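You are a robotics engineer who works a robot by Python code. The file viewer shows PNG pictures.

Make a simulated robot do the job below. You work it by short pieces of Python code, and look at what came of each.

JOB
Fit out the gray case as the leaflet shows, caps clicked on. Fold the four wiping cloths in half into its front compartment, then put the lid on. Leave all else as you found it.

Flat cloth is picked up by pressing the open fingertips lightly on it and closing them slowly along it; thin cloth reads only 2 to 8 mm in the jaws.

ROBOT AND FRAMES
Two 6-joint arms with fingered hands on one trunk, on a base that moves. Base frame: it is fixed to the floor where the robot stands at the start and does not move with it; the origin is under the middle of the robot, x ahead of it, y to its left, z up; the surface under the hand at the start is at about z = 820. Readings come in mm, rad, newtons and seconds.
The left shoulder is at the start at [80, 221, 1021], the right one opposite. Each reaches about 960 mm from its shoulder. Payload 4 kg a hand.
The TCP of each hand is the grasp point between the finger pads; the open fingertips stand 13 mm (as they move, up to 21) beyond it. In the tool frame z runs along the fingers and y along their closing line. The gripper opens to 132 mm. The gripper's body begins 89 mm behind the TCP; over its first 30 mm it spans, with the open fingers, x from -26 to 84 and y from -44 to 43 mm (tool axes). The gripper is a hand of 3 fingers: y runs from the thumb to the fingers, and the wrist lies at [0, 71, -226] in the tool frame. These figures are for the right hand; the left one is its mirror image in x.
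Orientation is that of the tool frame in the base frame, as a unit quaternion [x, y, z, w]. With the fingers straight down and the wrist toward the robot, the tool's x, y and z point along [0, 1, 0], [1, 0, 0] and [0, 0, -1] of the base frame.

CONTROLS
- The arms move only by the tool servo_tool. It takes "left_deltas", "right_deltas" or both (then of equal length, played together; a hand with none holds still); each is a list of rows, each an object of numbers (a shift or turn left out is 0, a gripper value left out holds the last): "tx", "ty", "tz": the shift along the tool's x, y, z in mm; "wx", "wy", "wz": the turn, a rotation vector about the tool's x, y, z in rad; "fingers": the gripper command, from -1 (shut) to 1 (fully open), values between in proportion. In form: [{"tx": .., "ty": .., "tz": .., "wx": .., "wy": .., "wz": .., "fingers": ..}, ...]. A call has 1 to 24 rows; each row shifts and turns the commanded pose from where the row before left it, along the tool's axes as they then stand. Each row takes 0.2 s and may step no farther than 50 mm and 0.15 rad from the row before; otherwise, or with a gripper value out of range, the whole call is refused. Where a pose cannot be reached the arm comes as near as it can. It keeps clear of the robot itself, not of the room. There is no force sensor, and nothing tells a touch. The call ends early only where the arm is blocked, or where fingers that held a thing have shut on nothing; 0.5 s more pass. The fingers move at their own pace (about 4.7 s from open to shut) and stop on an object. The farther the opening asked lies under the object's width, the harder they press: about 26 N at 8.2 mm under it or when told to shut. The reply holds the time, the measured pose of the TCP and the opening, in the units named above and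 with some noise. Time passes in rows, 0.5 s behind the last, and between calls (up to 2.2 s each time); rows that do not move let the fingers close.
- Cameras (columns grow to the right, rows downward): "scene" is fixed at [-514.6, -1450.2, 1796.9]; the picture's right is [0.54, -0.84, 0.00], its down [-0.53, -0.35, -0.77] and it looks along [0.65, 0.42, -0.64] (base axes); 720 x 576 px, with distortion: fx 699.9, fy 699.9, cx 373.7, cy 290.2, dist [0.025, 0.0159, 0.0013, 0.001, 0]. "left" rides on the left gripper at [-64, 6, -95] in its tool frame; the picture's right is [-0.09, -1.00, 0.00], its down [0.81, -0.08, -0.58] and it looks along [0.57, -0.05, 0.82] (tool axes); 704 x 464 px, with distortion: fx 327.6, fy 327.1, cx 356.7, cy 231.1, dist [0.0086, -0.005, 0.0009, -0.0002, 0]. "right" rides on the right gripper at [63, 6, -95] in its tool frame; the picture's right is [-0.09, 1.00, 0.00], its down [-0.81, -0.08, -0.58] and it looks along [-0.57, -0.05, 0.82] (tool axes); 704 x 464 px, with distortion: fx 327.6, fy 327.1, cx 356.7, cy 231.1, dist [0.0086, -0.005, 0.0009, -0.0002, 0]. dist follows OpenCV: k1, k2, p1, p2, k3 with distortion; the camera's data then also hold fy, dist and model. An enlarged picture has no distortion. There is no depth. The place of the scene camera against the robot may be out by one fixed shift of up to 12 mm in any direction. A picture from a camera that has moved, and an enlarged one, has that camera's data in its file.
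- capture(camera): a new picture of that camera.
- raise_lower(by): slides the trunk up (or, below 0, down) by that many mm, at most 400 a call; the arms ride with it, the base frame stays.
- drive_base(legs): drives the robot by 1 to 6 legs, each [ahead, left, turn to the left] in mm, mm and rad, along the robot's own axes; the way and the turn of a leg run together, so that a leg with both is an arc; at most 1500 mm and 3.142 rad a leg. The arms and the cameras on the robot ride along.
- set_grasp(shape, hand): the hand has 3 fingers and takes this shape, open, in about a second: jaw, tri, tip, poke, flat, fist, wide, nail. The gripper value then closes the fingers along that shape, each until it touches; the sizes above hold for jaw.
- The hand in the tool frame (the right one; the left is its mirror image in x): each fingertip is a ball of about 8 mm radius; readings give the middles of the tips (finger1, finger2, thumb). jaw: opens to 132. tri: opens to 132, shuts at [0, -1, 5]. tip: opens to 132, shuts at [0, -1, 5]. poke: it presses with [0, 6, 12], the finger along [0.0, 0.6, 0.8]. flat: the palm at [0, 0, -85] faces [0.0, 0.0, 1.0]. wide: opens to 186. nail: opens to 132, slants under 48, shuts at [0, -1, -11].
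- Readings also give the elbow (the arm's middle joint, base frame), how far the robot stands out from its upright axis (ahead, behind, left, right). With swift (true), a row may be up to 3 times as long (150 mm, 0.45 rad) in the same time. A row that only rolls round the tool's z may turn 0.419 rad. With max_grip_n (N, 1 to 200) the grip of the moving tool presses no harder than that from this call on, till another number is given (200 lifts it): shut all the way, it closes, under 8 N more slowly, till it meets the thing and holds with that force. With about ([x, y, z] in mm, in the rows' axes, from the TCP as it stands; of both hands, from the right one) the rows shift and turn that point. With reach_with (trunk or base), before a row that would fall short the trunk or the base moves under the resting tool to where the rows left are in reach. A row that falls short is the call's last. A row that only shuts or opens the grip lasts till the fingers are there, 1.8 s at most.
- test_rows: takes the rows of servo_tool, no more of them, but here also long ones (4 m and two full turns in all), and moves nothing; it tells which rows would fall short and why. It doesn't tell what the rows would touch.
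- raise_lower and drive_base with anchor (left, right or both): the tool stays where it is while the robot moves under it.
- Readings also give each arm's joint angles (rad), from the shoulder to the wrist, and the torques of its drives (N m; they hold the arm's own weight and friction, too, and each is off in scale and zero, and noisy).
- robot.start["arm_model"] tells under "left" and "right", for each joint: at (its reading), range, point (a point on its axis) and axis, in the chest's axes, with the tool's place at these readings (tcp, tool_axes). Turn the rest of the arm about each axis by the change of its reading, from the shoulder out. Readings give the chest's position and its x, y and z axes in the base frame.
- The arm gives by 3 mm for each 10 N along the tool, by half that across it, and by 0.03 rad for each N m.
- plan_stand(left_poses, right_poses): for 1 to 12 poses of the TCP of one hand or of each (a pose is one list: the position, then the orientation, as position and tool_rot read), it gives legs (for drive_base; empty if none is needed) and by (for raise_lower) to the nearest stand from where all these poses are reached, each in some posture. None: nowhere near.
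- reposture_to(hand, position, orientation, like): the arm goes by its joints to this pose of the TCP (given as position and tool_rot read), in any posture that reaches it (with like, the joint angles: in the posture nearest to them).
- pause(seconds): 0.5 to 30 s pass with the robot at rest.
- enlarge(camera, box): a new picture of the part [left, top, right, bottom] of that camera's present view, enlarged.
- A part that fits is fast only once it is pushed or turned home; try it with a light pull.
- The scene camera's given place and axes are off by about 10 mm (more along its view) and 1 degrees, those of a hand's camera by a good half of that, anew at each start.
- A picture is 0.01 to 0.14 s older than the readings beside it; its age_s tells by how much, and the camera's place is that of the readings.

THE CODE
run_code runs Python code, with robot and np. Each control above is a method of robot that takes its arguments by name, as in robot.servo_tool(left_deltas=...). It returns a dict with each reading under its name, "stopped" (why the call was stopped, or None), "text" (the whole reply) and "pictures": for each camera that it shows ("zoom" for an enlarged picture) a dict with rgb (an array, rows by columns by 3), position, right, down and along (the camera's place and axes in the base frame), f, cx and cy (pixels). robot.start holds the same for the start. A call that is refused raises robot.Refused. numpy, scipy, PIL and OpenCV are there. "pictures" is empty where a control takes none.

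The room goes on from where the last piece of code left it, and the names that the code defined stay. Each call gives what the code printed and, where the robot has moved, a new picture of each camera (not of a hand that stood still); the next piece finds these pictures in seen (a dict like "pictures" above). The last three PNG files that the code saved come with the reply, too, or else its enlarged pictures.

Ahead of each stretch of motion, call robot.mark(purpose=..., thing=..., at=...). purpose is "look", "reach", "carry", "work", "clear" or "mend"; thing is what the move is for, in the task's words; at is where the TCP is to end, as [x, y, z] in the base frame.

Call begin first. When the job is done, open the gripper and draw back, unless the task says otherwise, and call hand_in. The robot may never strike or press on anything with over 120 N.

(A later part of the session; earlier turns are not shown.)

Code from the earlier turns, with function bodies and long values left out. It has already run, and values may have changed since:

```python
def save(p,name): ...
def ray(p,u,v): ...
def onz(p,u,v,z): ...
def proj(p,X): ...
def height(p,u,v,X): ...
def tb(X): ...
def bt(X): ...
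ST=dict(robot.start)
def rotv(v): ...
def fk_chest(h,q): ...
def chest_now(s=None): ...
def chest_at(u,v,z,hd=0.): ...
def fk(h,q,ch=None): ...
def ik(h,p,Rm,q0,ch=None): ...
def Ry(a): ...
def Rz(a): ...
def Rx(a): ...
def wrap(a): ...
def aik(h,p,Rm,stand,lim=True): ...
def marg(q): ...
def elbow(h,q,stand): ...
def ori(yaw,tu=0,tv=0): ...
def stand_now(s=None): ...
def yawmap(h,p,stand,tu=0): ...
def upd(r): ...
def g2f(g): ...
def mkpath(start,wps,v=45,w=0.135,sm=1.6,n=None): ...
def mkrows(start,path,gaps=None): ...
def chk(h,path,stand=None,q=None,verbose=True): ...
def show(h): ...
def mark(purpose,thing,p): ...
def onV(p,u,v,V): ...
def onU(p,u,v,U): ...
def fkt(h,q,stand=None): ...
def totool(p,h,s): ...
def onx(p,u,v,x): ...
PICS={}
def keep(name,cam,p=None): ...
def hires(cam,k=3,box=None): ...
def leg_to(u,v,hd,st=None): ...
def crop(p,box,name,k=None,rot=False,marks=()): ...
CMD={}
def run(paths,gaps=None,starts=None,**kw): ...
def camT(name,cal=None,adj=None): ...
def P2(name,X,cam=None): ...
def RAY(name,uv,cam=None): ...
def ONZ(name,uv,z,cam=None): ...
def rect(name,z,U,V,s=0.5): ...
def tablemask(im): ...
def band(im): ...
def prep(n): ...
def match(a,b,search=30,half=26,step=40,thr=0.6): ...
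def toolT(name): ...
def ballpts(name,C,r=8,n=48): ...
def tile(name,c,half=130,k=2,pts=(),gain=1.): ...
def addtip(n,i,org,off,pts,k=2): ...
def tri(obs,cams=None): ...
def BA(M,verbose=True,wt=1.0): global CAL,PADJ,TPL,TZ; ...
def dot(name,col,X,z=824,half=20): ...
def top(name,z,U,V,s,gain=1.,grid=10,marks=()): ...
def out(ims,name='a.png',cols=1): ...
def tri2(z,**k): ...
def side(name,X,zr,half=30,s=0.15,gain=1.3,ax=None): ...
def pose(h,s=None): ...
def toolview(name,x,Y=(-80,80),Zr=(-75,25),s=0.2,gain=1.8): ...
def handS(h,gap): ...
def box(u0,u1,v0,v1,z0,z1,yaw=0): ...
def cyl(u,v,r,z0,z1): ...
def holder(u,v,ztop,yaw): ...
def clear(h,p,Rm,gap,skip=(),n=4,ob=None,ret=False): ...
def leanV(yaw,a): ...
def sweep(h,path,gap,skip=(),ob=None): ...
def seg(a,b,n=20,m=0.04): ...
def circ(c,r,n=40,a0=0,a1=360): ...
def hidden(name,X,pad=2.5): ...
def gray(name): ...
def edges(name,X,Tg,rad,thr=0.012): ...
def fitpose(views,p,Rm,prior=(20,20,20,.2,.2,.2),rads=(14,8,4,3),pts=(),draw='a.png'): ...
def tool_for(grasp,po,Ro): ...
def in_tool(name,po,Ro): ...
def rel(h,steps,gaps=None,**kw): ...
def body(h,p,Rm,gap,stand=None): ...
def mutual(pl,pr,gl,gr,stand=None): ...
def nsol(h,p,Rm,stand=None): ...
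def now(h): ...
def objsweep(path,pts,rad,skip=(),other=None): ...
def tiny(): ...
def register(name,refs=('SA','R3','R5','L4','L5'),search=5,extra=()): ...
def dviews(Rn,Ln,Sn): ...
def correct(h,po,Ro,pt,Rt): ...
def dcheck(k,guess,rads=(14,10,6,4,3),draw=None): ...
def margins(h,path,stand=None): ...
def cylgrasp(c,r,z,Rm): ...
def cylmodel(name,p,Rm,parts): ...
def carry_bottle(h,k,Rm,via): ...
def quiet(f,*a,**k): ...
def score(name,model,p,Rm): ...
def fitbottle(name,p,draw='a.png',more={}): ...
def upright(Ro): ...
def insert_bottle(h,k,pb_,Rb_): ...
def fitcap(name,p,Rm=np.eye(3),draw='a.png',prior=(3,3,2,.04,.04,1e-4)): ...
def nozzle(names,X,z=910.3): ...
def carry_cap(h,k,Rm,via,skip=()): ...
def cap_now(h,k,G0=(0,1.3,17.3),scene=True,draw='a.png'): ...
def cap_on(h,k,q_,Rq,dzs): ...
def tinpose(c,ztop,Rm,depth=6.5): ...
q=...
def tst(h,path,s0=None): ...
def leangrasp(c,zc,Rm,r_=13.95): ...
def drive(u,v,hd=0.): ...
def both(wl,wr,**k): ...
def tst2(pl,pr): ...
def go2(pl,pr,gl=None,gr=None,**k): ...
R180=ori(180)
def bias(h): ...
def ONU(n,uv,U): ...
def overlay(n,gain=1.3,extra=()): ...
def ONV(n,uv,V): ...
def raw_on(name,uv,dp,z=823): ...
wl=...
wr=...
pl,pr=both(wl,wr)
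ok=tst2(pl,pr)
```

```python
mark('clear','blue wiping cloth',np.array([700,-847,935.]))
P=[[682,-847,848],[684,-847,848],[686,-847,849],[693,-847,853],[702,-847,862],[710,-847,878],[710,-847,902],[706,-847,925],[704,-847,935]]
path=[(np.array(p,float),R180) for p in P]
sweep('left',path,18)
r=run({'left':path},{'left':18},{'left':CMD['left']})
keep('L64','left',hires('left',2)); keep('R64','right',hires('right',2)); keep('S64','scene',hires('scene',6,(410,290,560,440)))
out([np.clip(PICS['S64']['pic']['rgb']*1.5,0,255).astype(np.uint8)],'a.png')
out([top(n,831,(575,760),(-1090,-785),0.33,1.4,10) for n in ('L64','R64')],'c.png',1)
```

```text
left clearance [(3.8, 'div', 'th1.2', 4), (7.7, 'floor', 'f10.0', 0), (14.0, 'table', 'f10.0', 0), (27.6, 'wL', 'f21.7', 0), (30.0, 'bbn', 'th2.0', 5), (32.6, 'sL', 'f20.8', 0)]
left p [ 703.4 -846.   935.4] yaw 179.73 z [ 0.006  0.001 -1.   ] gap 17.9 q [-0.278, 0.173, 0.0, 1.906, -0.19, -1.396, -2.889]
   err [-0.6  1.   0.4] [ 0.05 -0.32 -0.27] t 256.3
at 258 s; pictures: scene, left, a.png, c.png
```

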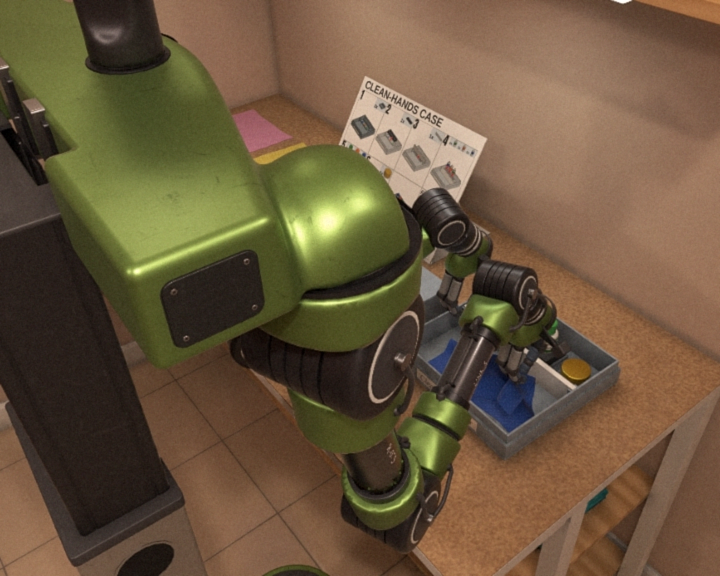

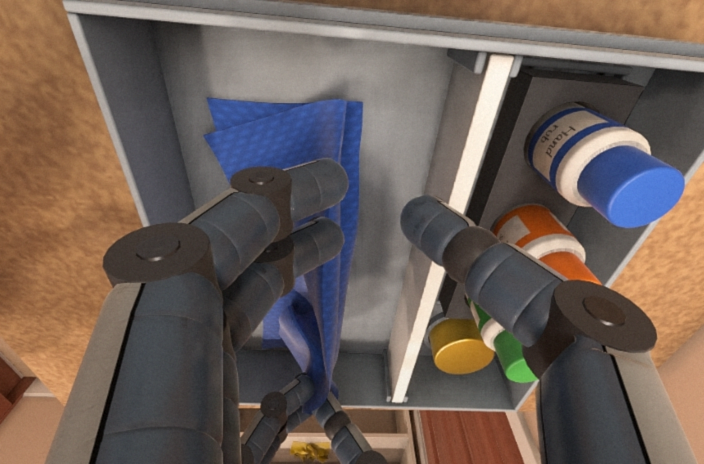

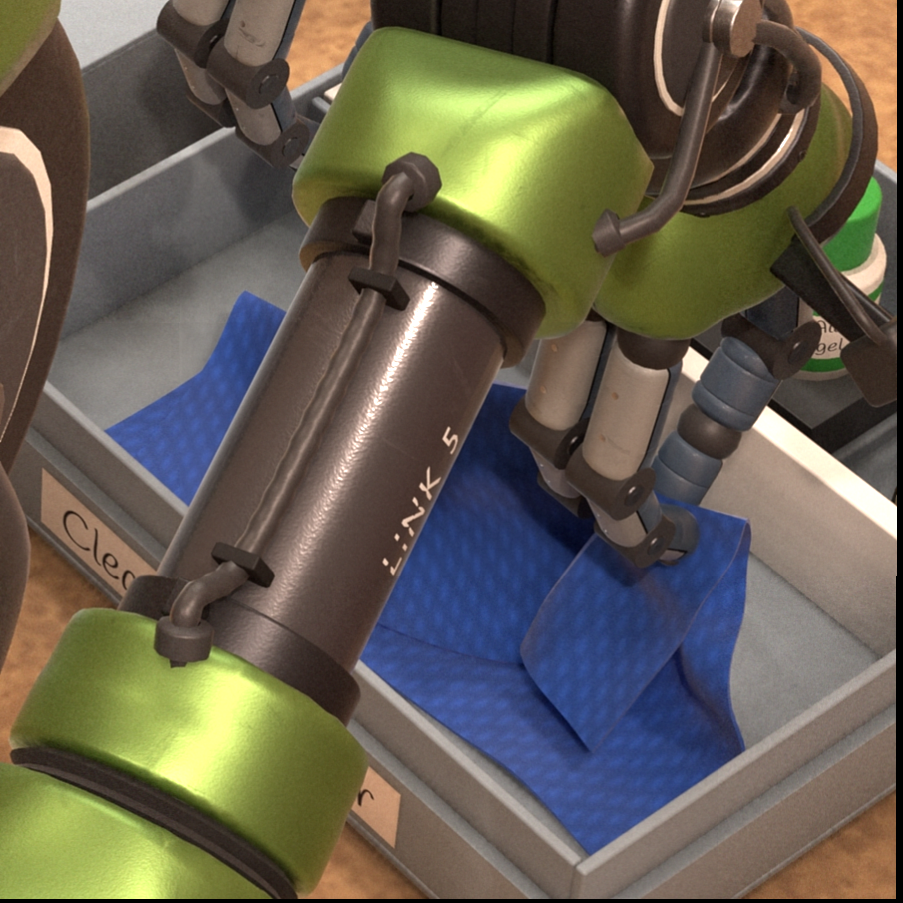

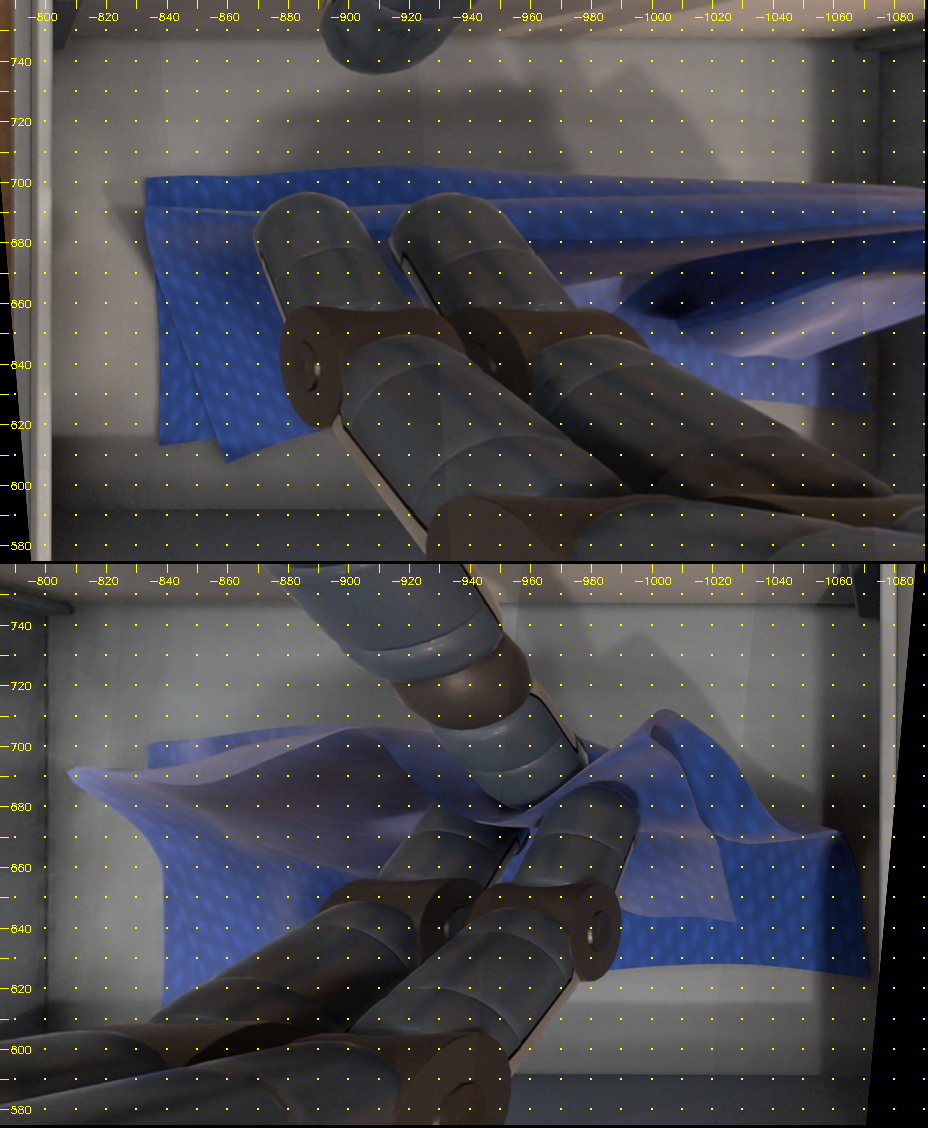

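```python
print('ridge end',tri([('S64',(245,292)),('L64',(686,200))]))
P=mkpath(CMD['left'],[([692,-858,895],R180,20),([689,-860,868],R180,14),([689,-860,847],R180,8)])
sweep('left',P,20); mutual(P,[CMD['right']],20,0); print(tst('left',P))
mark('mend','blue wiping cloth',P[-1][0])
r=run({'left':P},{'left':20},{'left':CMD['left']})
keep('L65','left',hires('left',4,(270,100,450,330)))
out([np.clip(PICS['L65']['pic']['rgb']*1.6,0,255).astype(np.uint8)],'a.png')
```

```text
ridge end (array([ 690.196, -829.243,  845.246]), [array([ 0.492, -0.361,  0.089]), array([-0.074,  0.054, -0.013])])
left clearance [(6.7, 'floor', 'f10.0', 8), (7.5, 'div', 'th1.8', 8), (13.0, 'table', 'f10.0', 8), (40.3, 'wL', 'f20.0', 2), (45.6, 'sL', 'f20.8', 7), (45.7, 'wF', 'f12.0', 8)]
mutual (41.4, 'wrist', 'wrist', 3)
(True, 'every row is in reach')
left p [ 688.5 -859.1  847.5] yaw 179.79 z [ 0.002  0.003 -1.   ] gap 19.4 q [-0.318, 0.087, 0.0, 1.749, -0.232, -1.171, -2.798]
   err [-0.5  0.9  0.5] [ 0.19 -0.13 -0.21] t 261.8
at 262 s; pictures: scene, left, a.png
```

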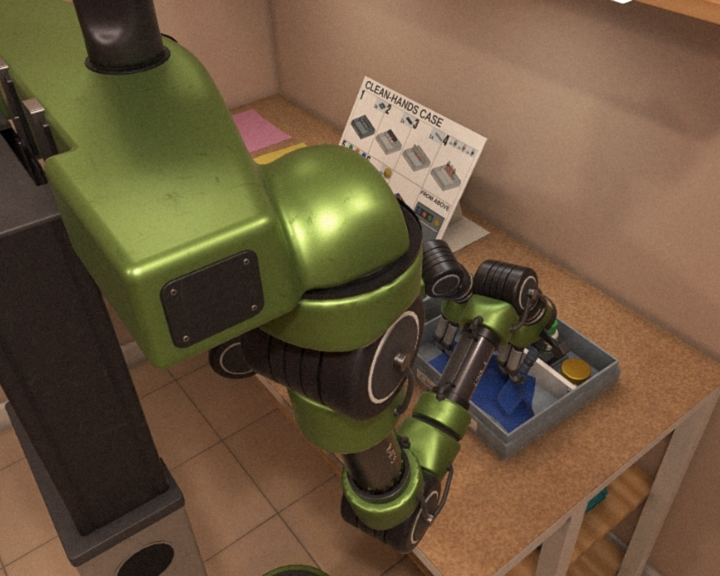

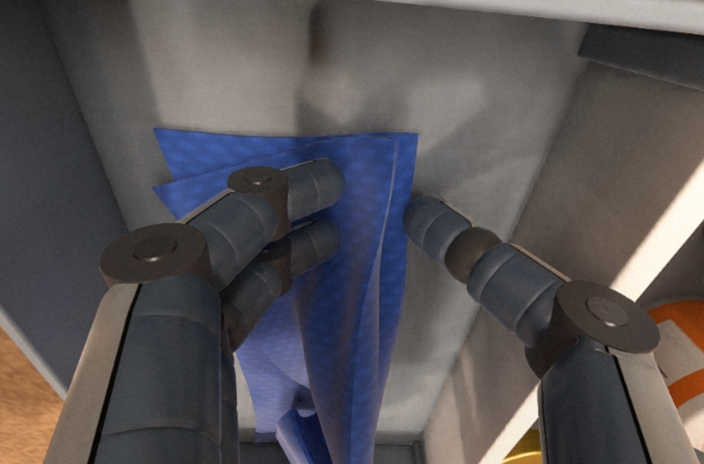

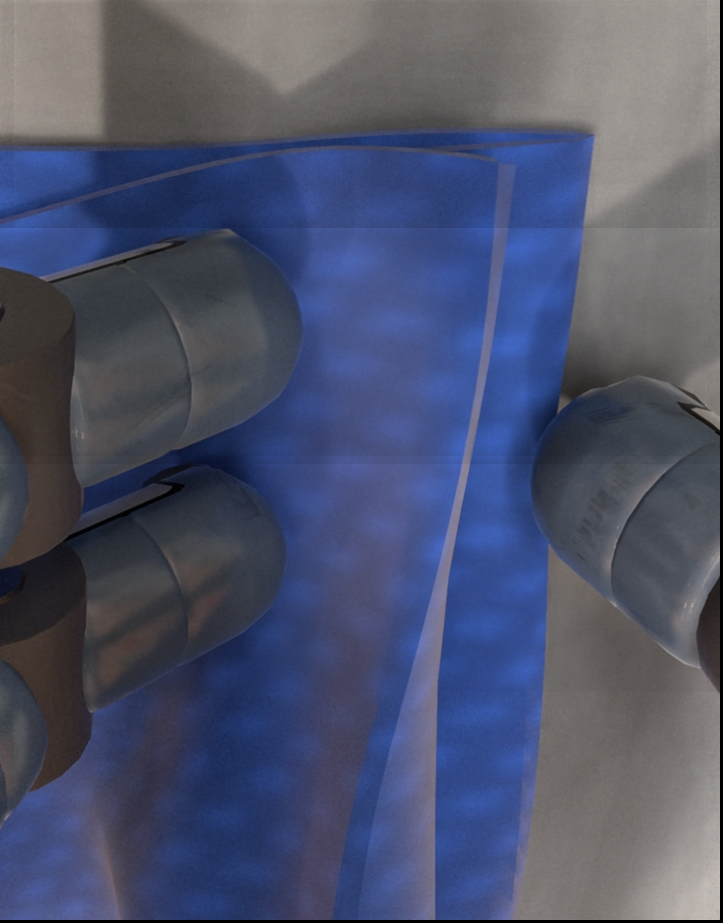

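```python
path=[(np.array(p,float),R180) for p in ([690,-860,845],[690,-860,845],[690,-860,845],[690,-860,845])]
r=run({'left':path},{'left':[0,0,0,0]},{'left':CMD['left']},max_grip_n=15)
print(ST['left_fingertips'])
wl=[([688,-858,865],R180,7),([688,-848,914],R180,14)]
wr=[([682,-1014,914],R180,1),([688,-1018,914],R180,2.1)]
pl,pr=both(wl,wr)
print([round(float(np.linalg.norm(a[0]-b[0])),1) for a,b in zip(pl,pr)])
if not r.get('stopped') and tst2(pl,pr):
    r=go2(pl,pr,None)
    keep('L66','left',hires('left',2)); keep('R66','right',hires('right',2)); keep('S66','scene',hires('scene',6,(410,290,560,440)))
    out([np.clip(PICS['S66']['pic']['rgb']*1.5,0,255).astype(np.uint8)],'a.png')
    out([top(n,830,(575,760),(-1090,-785),0.33,1.4,10) for n in ('L66','R66')],'c.png',1)
```

```text
left p [ 689.6 -859.2  847.3] yaw 179.79 z [ 0.002  0.003 -1.   ] gap 0.0 q [-0.318, 0.089, 0.0, 1.744, -0.23, -1.168, -2.798]
   err [-0.4  0.8  2.3] [ 0.19 -0.13 -0.21] t 264.1
[[-12.6, 5.6, 7.3], [12.3, 8.5, 7.0], [-0.6, -8.6, 6.3]]
[167.6, 166.3, 165.0, 164.1, 163.9, 164.9, 166.8, 169.1, 170.0]
reach ok 0.14 0.19 9
left p [ 688.2 -847.8  914.6] yaw 179.79 z [ 0.002  0.003 -1.   ] gap 0.0 q [-0.291, 0.12, 0.0, 1.911, -0.201, -1.354, -2.866]
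   err [0.2 0.2 0.6] [ 0.19 -0.13 -0.21] t 266.4
right p [  687.7 -1016.    913.8] yaw -179.54 z [-0.003  0.007 -1.   ] gap 0.0 q [-0.374, 0.161, 0.0, 1.857, -0.223, -1.353, -2.813]
   err [-0.3  2.  -0.2] [0.39 0.15 0.46] t 266.4
at 267 s; pictures: scene, right, left, a.png, c.png
```

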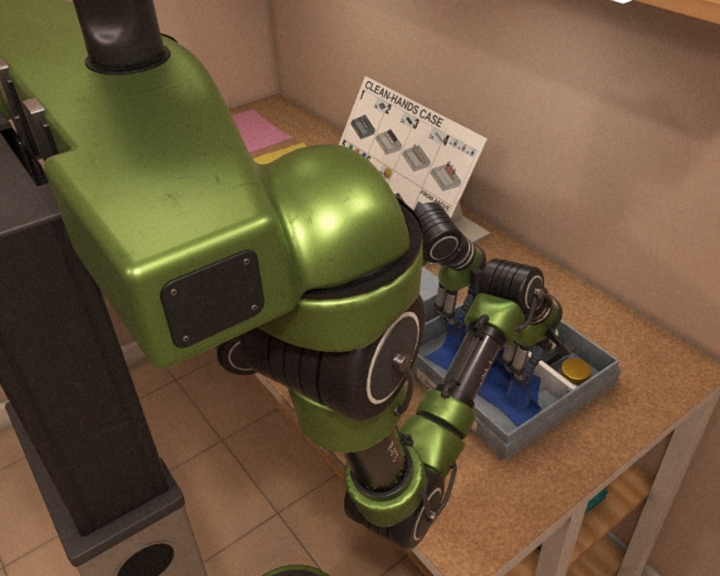

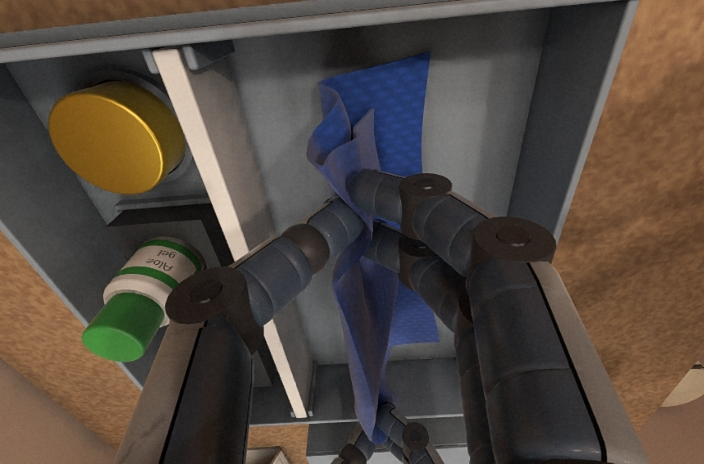

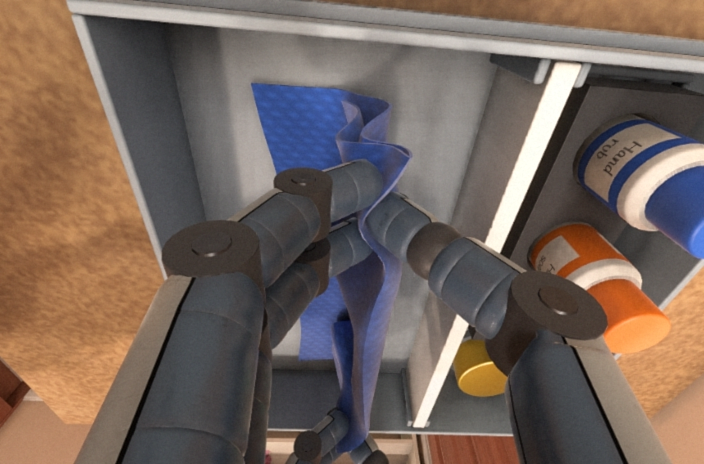

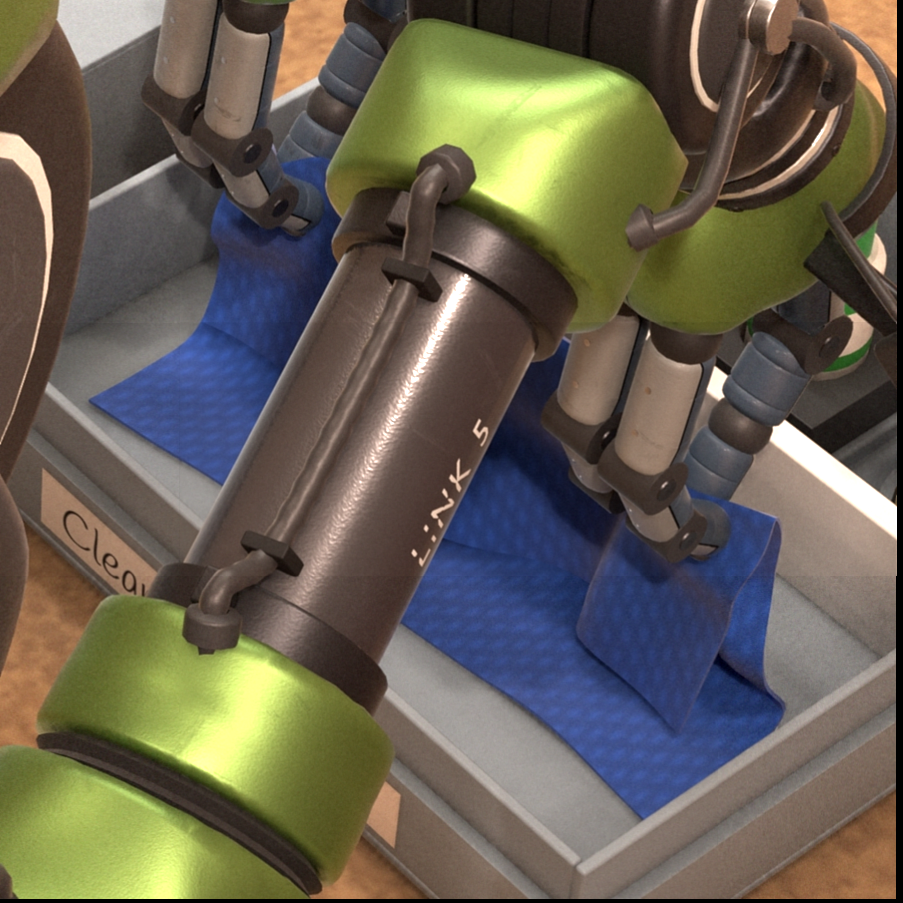

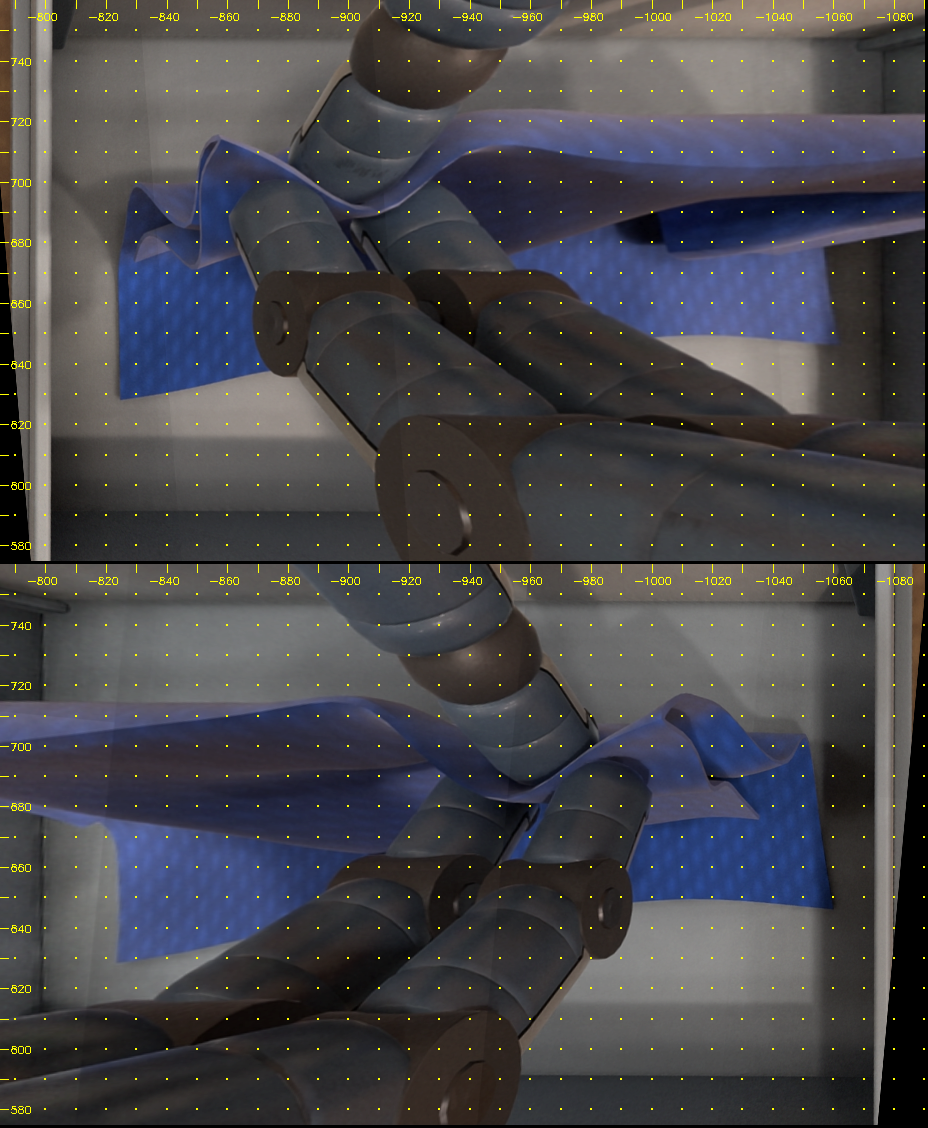

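```python
def sym(wps,VL,VR,Rm=None,dl=(0,0,0),dr=(0,0,0)):
    wl=[(np.array([w[0],VL,w[1]])+dl,ori(180,w[3]) if len(w)>3 else R180,w[2]) for w in wps]
    wr=[(np.array([w[0],VR,w[1]])+dr,ori(180,w[3]) if len(w)>3 else R180,w[2]) for w in wps]
    return wl,wr
wl,wr=sym([(645,965,18),(602,992,16),(602,983,8),(622,966,10),(628,945,10),(618,926,10),(614,917,8)],-847,-1024)
pl,pr=both(wl,wr)
ok=tst2(pl,pr); sweep('left',pl,4); sweep('right',pr,4)
if ok:
    mark('work','fold blue wiping cloth into the front compartment',pr[-1][0])
    r=go2(pl,pr,None)
    keep('L67','left',hires('left',2)); keep('R67','right',hires('right',2)); keep('S67','scene',hires('scene',6,(410,290,560,440)))
    out([np.clip(PICS['S67']['pic']['rgb']*1.5,0,255).astype(np.uint8)],'a.png')
    out([top(n,830,(575,760),(-1090,-785),0.33,1.4,10) for n in ('L67','R67')],'c.png',1)
```

```text
reach ok 0.14 0.17 18
left clearance [(26.2, 'wF', 'f10.0', 17), (40.3, 'wL', 'f20.0', 17), (48.1, 'sF', 'f10.0', 17), (55.0, 'div', 'th0.2', 0), (59.0, 'sL', 'f20.0', 17), (72.3, 'bbn', 'th2.0', 0)]
right clearance [(26.2, 'wF', 'f10.0', 17), (43.4, 'wR', 'f10.0', 17), (48.1, 'sF', 'f10.0', 17), (55.0, 'div', 'th0.2', 0), (61.5, 'sR', 'f10.0', 17), (76.7, 'floor', 'f10.0', 17)]
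left p [ 613.5 -847.   918.4] yaw 179.73 z [ 0.004  0.002 -1.   ] gap 0.0 q [-0.356, -0.056, 0.0, 2.124, -0.239, -1.403, -2.819]
   err [-0.5 -0.   1.4] [ 0.12 -0.23 -0.27] t 270.6
right p [  613.8 -1022.1   916.7] yaw -179.54 z [-0.003  0.007 -1.   ] gap 0.0 q [-0.429, -0.014, 0.0, 2.075, -0.257, -1.407, -2.775]
   err [-0.2  1.9 -0.3] [0.39 0.15 0.46] t 270.6
at 271 s; pictures: scene, right, left, a.png, c.png
```

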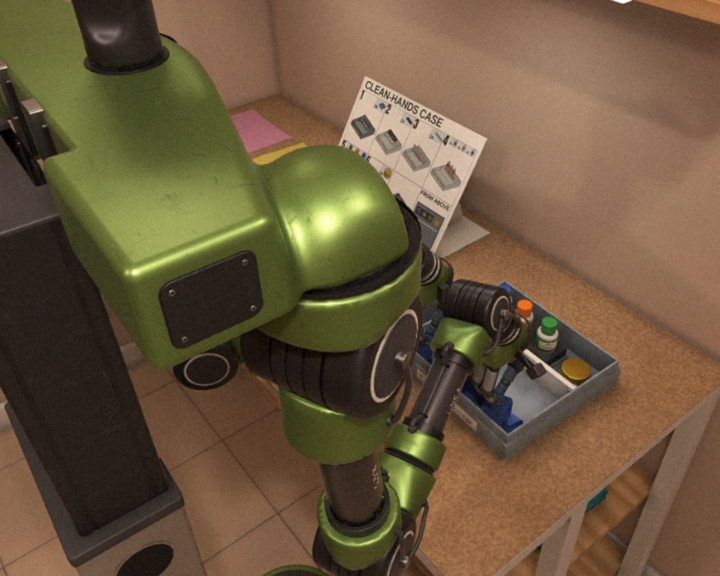

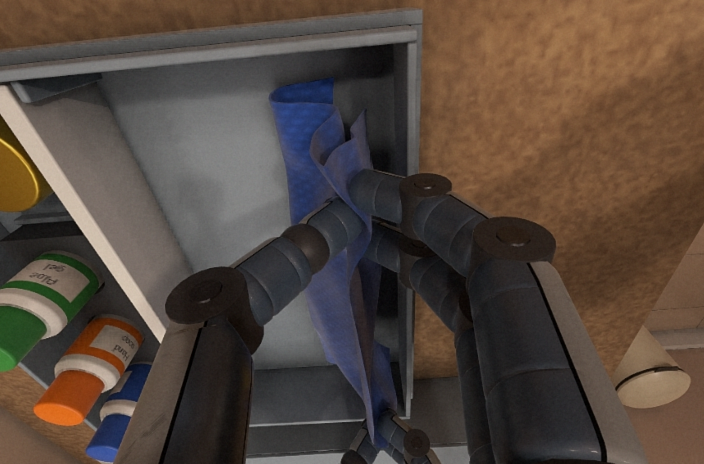

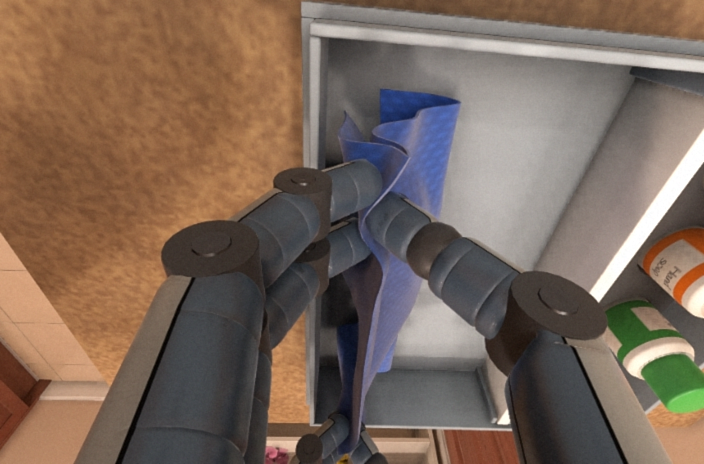

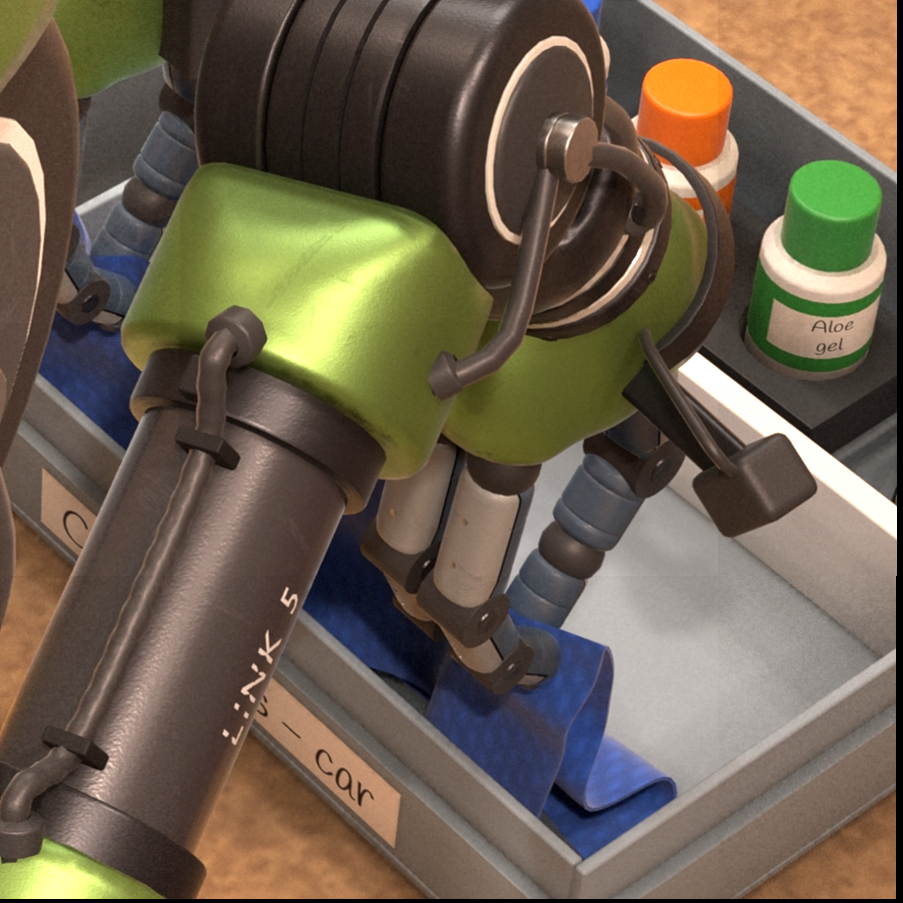

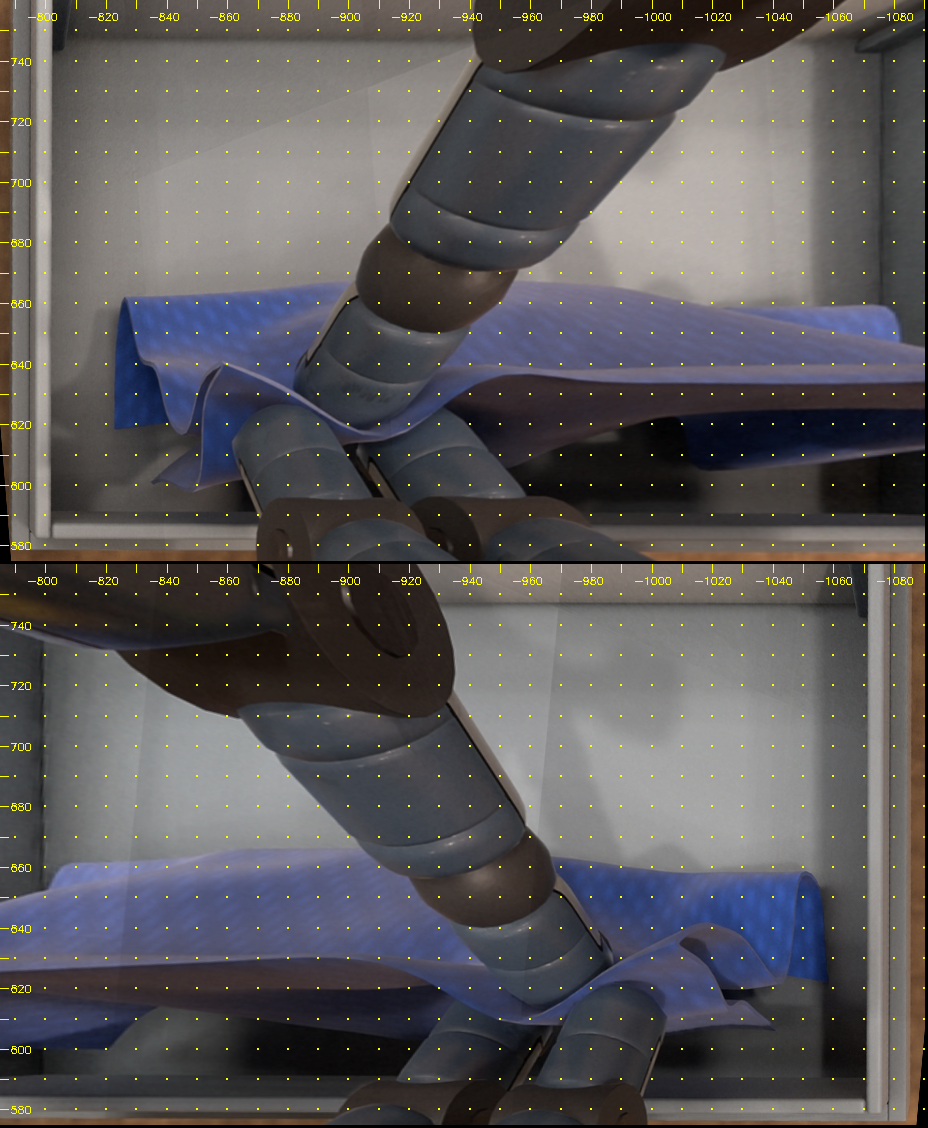

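```python
wl,wr=sym([(627,914,8),(656,887,11),(686,860,10)],-847,-1024)
pl,pr=both(wl,wr)
ok=tst2(pl,pr); sweep('left',pl,4); sweep('right',pr,4)
if ok:
    r=go2(pl,pr,None)
    keep('L68','left',hires('left',2)); keep('R68','right',hires('right',2)); keep('S68','scene',hires('scene',6,(410,290,560,440)))
    out([np.clip(PICS['S68']['pic']['rgb']*1.5,0,255).astype(np.uint8)],'a.png')
    out([top(n,832,(575,760),(-1090,-785),0.33,1.4,10) for n in ('L68','R68')],'c.png',1)
```

```text
reach ok 0.17 0.22 11
left clearance [(19.7, 'floor', 'f10.0', 10), (20.0, 'div', 'th1.7', 10), (26.0, 'table', 'f10.0', 10), (26.8, 'wF', 'f10.0', 0), (28.1, 'wL', 'f21.3', 10), (32.9, 'sL', 'f20.2', 9)]
right clearance [(19.7, 'floor', 'f10.0', 10), (20.0, 'div', 'th1.7', 10), (26.0, 'table', 'f10.0', 10), (26.8, 'wF', 'f10.0', 0), (32.1, 'wR', 'f11.3', 10), (36.9, 'sR', 'f10.2', 9)]
left p [ 685.3 -846.6  860.9] yaw 179.73 z [ 0.002  0.003 -1.   ] gap 0.0 q [-0.291, 0.075, 0.0, 1.803, -0.209, -1.206, -2.836]
   err [-0.7  0.4  0.9] [ 0.19 -0.13 -0.27] t 273.2
right p [  685.3 -1021.3   860. ] yaw -179.54 z [-0.003  0.007 -1.   ] gap 0.0 q [-0.363, 0.113, 0.0, 1.754, -0.227, -1.206, -2.789]
   err [-0.7  2.7  0. ] [0.39 0.15 0.46] t 273.2
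at 273 s; pictures: scene, right, left, a.png, c.png
```

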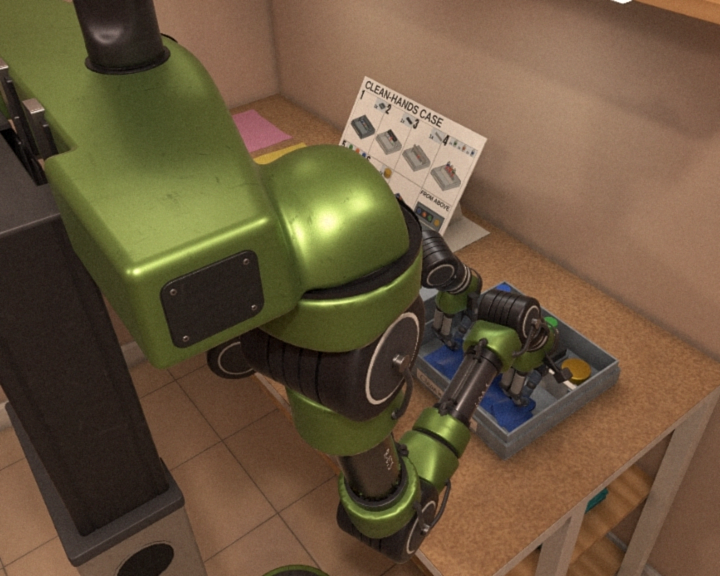

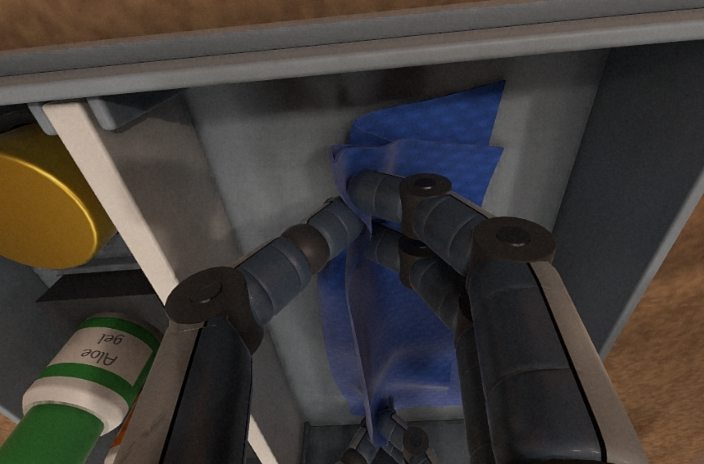

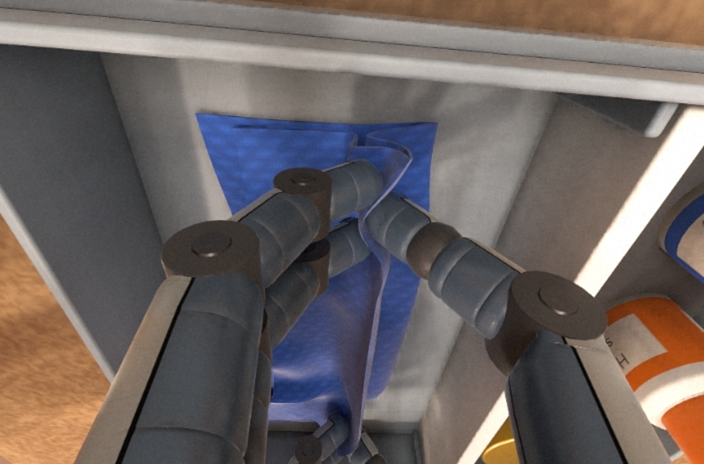

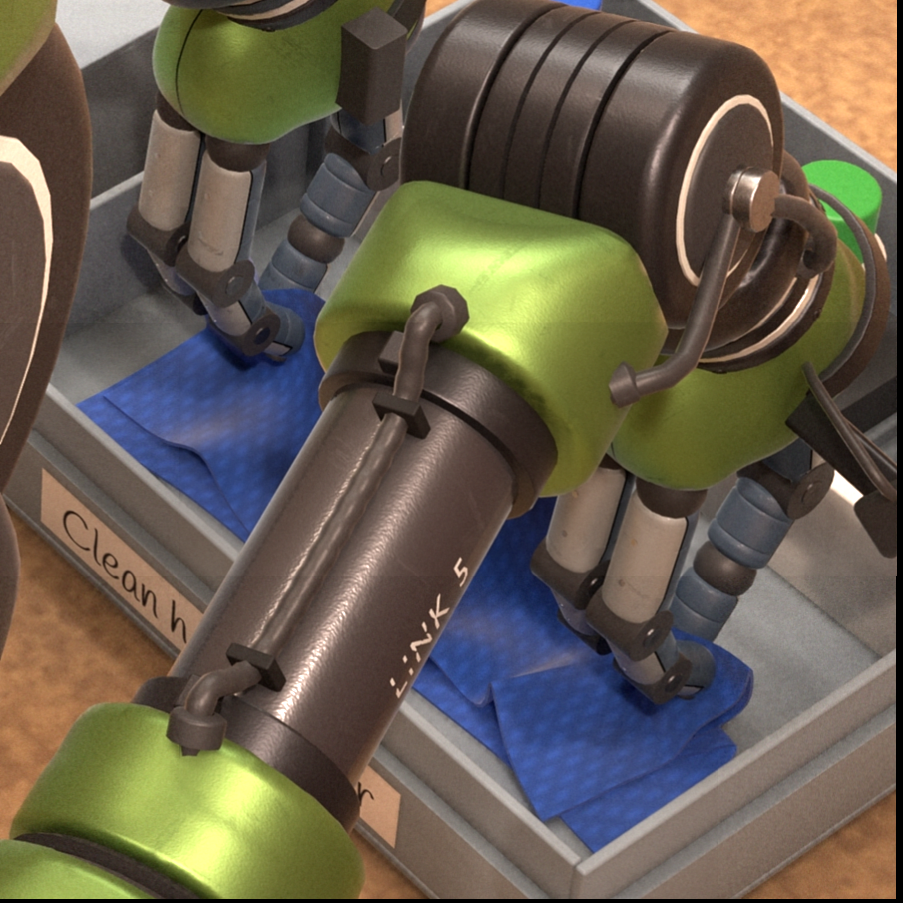

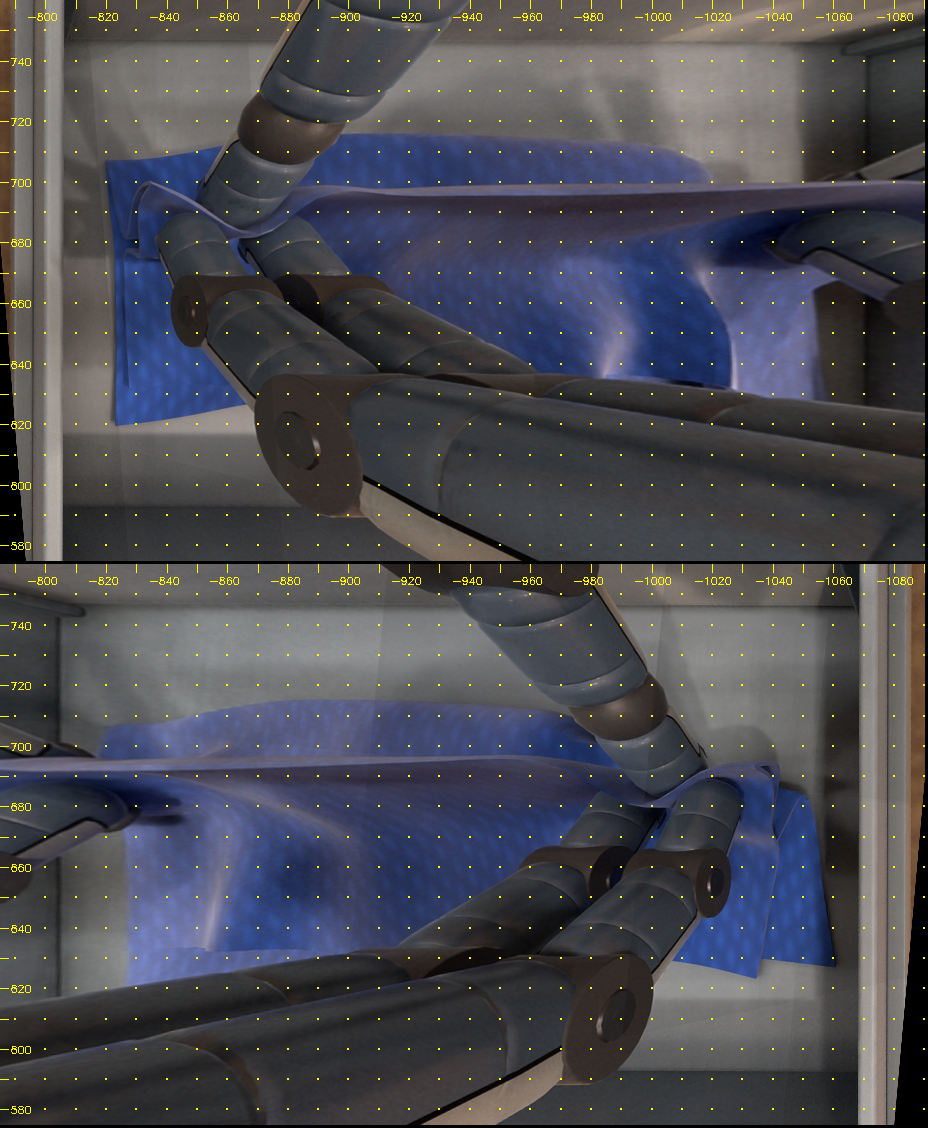

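```python
for tu in (0,10,20,25,30,35):
    row=[]
    for z in (846,852,860,870):
        for g in (2,14):
            best=None
            for U in range(680,760):
                c=clear('right',np.array([U,-1024,z*1.]),ori(180,tu),g,('floor','table'),1)[0]
                if c[0]<3: break
                best=U
            row.append((z,g,best))
    print(tu,row, clear('right',np.array([700,-1024,846.]),ori(180,tu),14,('div',),2), [None if (q:=nsol(h,np.array([715,v,848.]),ori(180,tu),None)) is None else round(marg(q),2) for h,v in (('left',-847),('right',-1024))])
```

```text
0 [(846, 2, 697), (846, 14, 695), (852, 2, 701), (852, 14, 698), (860, 2, 707), (860, 14, 703), (870, 2, 713), (870, 14, 709)] [(5.7, 'floor', 'f10.0'), (12.0, 'table', 'f10.0')] [np.float64(0.16), np.float64(0.21)]
10 [(846, 2, 707), (846, 14, 704), (852, 2, 710), (852, 14, 706), (860, 2, 713), (860, 14, 709), (870, 2, 718), (870, 14, 714)] [(3.2, 'floor', 'f10.0'), (9.5, 'table', 'f10.0')] [np.float64(0.23), np.float64(0.28)]
20 [(846, 2, 715), (846, 14, 712), (852, 2, 716), (852, 14, 713), (860, 2, 718), (860, 14, 715), (870, 2, 722), (870, 14, 717)] [(0.9, 'floor', 'f10.0'), (7.2, 'table', 'f10.0')] [np.float64(0.36), np.float64(0.42)]
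25 [(846, 2, 718), (846, 14, 715), (852, 2, 719), (852, 14, 715), (860, 2, 721), (860, 14, 717), (870, 2, 723), (870, 14, 718)] [(-0.2, 'floor', 'f10.0'), (6.1, 'table', 'f10.0')] [np.float64(0.46), np.float64(0.52)]
30 [(846, 2, 721), (846, 14, 718), (852, 2, 722), (852, 14, 718), (860, 2, 723), (860, 14, 719), (870, 2, 724), (870, 14, 719)] [(-1.1, 'floor', 'f10.0'), (5.2, 'table', 'f10.0')] [np.float64(0.6), np.float64(0.66)]
35 [(846, 2, 724), (846, 14, 720), (852, 2, 724), (852, 14, 720), (860, 2, 724), (860, 14, 720), (870, 2, 725), (870, 14, 720)] [(-2.0, 'floor', 'f10.0'), (4.3, 'table', 'f10.0')] [np.float64(0.8), np.float64(0.84)]
at 273 s; pictures: none, as the robot has not moved
```

```python
W=[(692,858,6),(699,856,12),(705,854.5,18),(708,854,22),(711,854,22),(713,854,22),(714.5,856,22),(716,864,22),(717,880,21),(714,905,16),(706,935,10),(700,955,4),(698,962,0)]
pl=[(np.array([u,-847,z],float),ori(180,t)) for u,z,t in W]; pr=[(np.array([u+1,-1024,z],float),ori(180,t)) for u,z,t in W]
g=[None]*3+[14]*10
ok=tst2(pl,pr); sweep('left',pl,[2]*3+[14]*10); sweep('right',pr,[2]*3+[14]*10)
if ok:
    mark('work','fold blue wiping cloth into the front compartment',pr[3][0])
    r=go2(pl[:3],pr[:3],None) if False else None
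    r=go2(pl,pr,g)
    keep('L69','left',hires('left',2)); keep('R69','right',hires('right',2)); keep('S69','scene',hires('scene',6,(410,290,560,440)))
    out([np.clip(PICS['S69']['pic']['rgb']*1.5,0,255).astype(np.uint8)],'a.png')
    out([top(n,832,(575,760),(-1090,-785),0.33,1.4,10) for n in ('L69','R69')],'c.png',1)
```

```text
reach ok 0.11 0.14 13
left clearance [(3.5, 'div', 'th0.8', 6), (8.4, 'floor', 'f10.0', 3), (14.7, 'table', 'f10.0', 3), (27.0, 'wL', 'f22.0', 3), (32.3, 'sL', 'f21.2', 3), (40.8, 'holder', 'th0.3', 6)]
right clearance [(2.5, 'div', 'th0.8', 6), (8.4, 'floor', 'f10.0', 3), (14.7, 'table', 'f10.0', 3), (31.0, 'wR', 'f12.0', 3), (36.3, 'sR', 'f11.3', 3), (41.8, 'tin', 'th0.5', 6)]
left p [ 698.1 -846.6  963.5] yaw 179.89 z [ 0.002  0.006 -1.   ] gap 15.6 q [-0.284, 0.195, 0.0, 1.969, -0.195, -1.484, -2.899]
   err [0.1 0.4 1.5] [ 0.35 -0.11 -0.11] t 276.4
right p [  699.1 -1022.5   961.6] yaw -179.86 z [-0.001  0.006 -1.   ] gap 14.0 q [-0.351, 0.229, 0.0, 1.915, -0.211, -1.473, -2.855]
   err [ 0.1  1.5 -0.4] [0.32 0.05 0.14] t 276.4
at 276 s; pictures: scene, right, left, a.png, c.png
```

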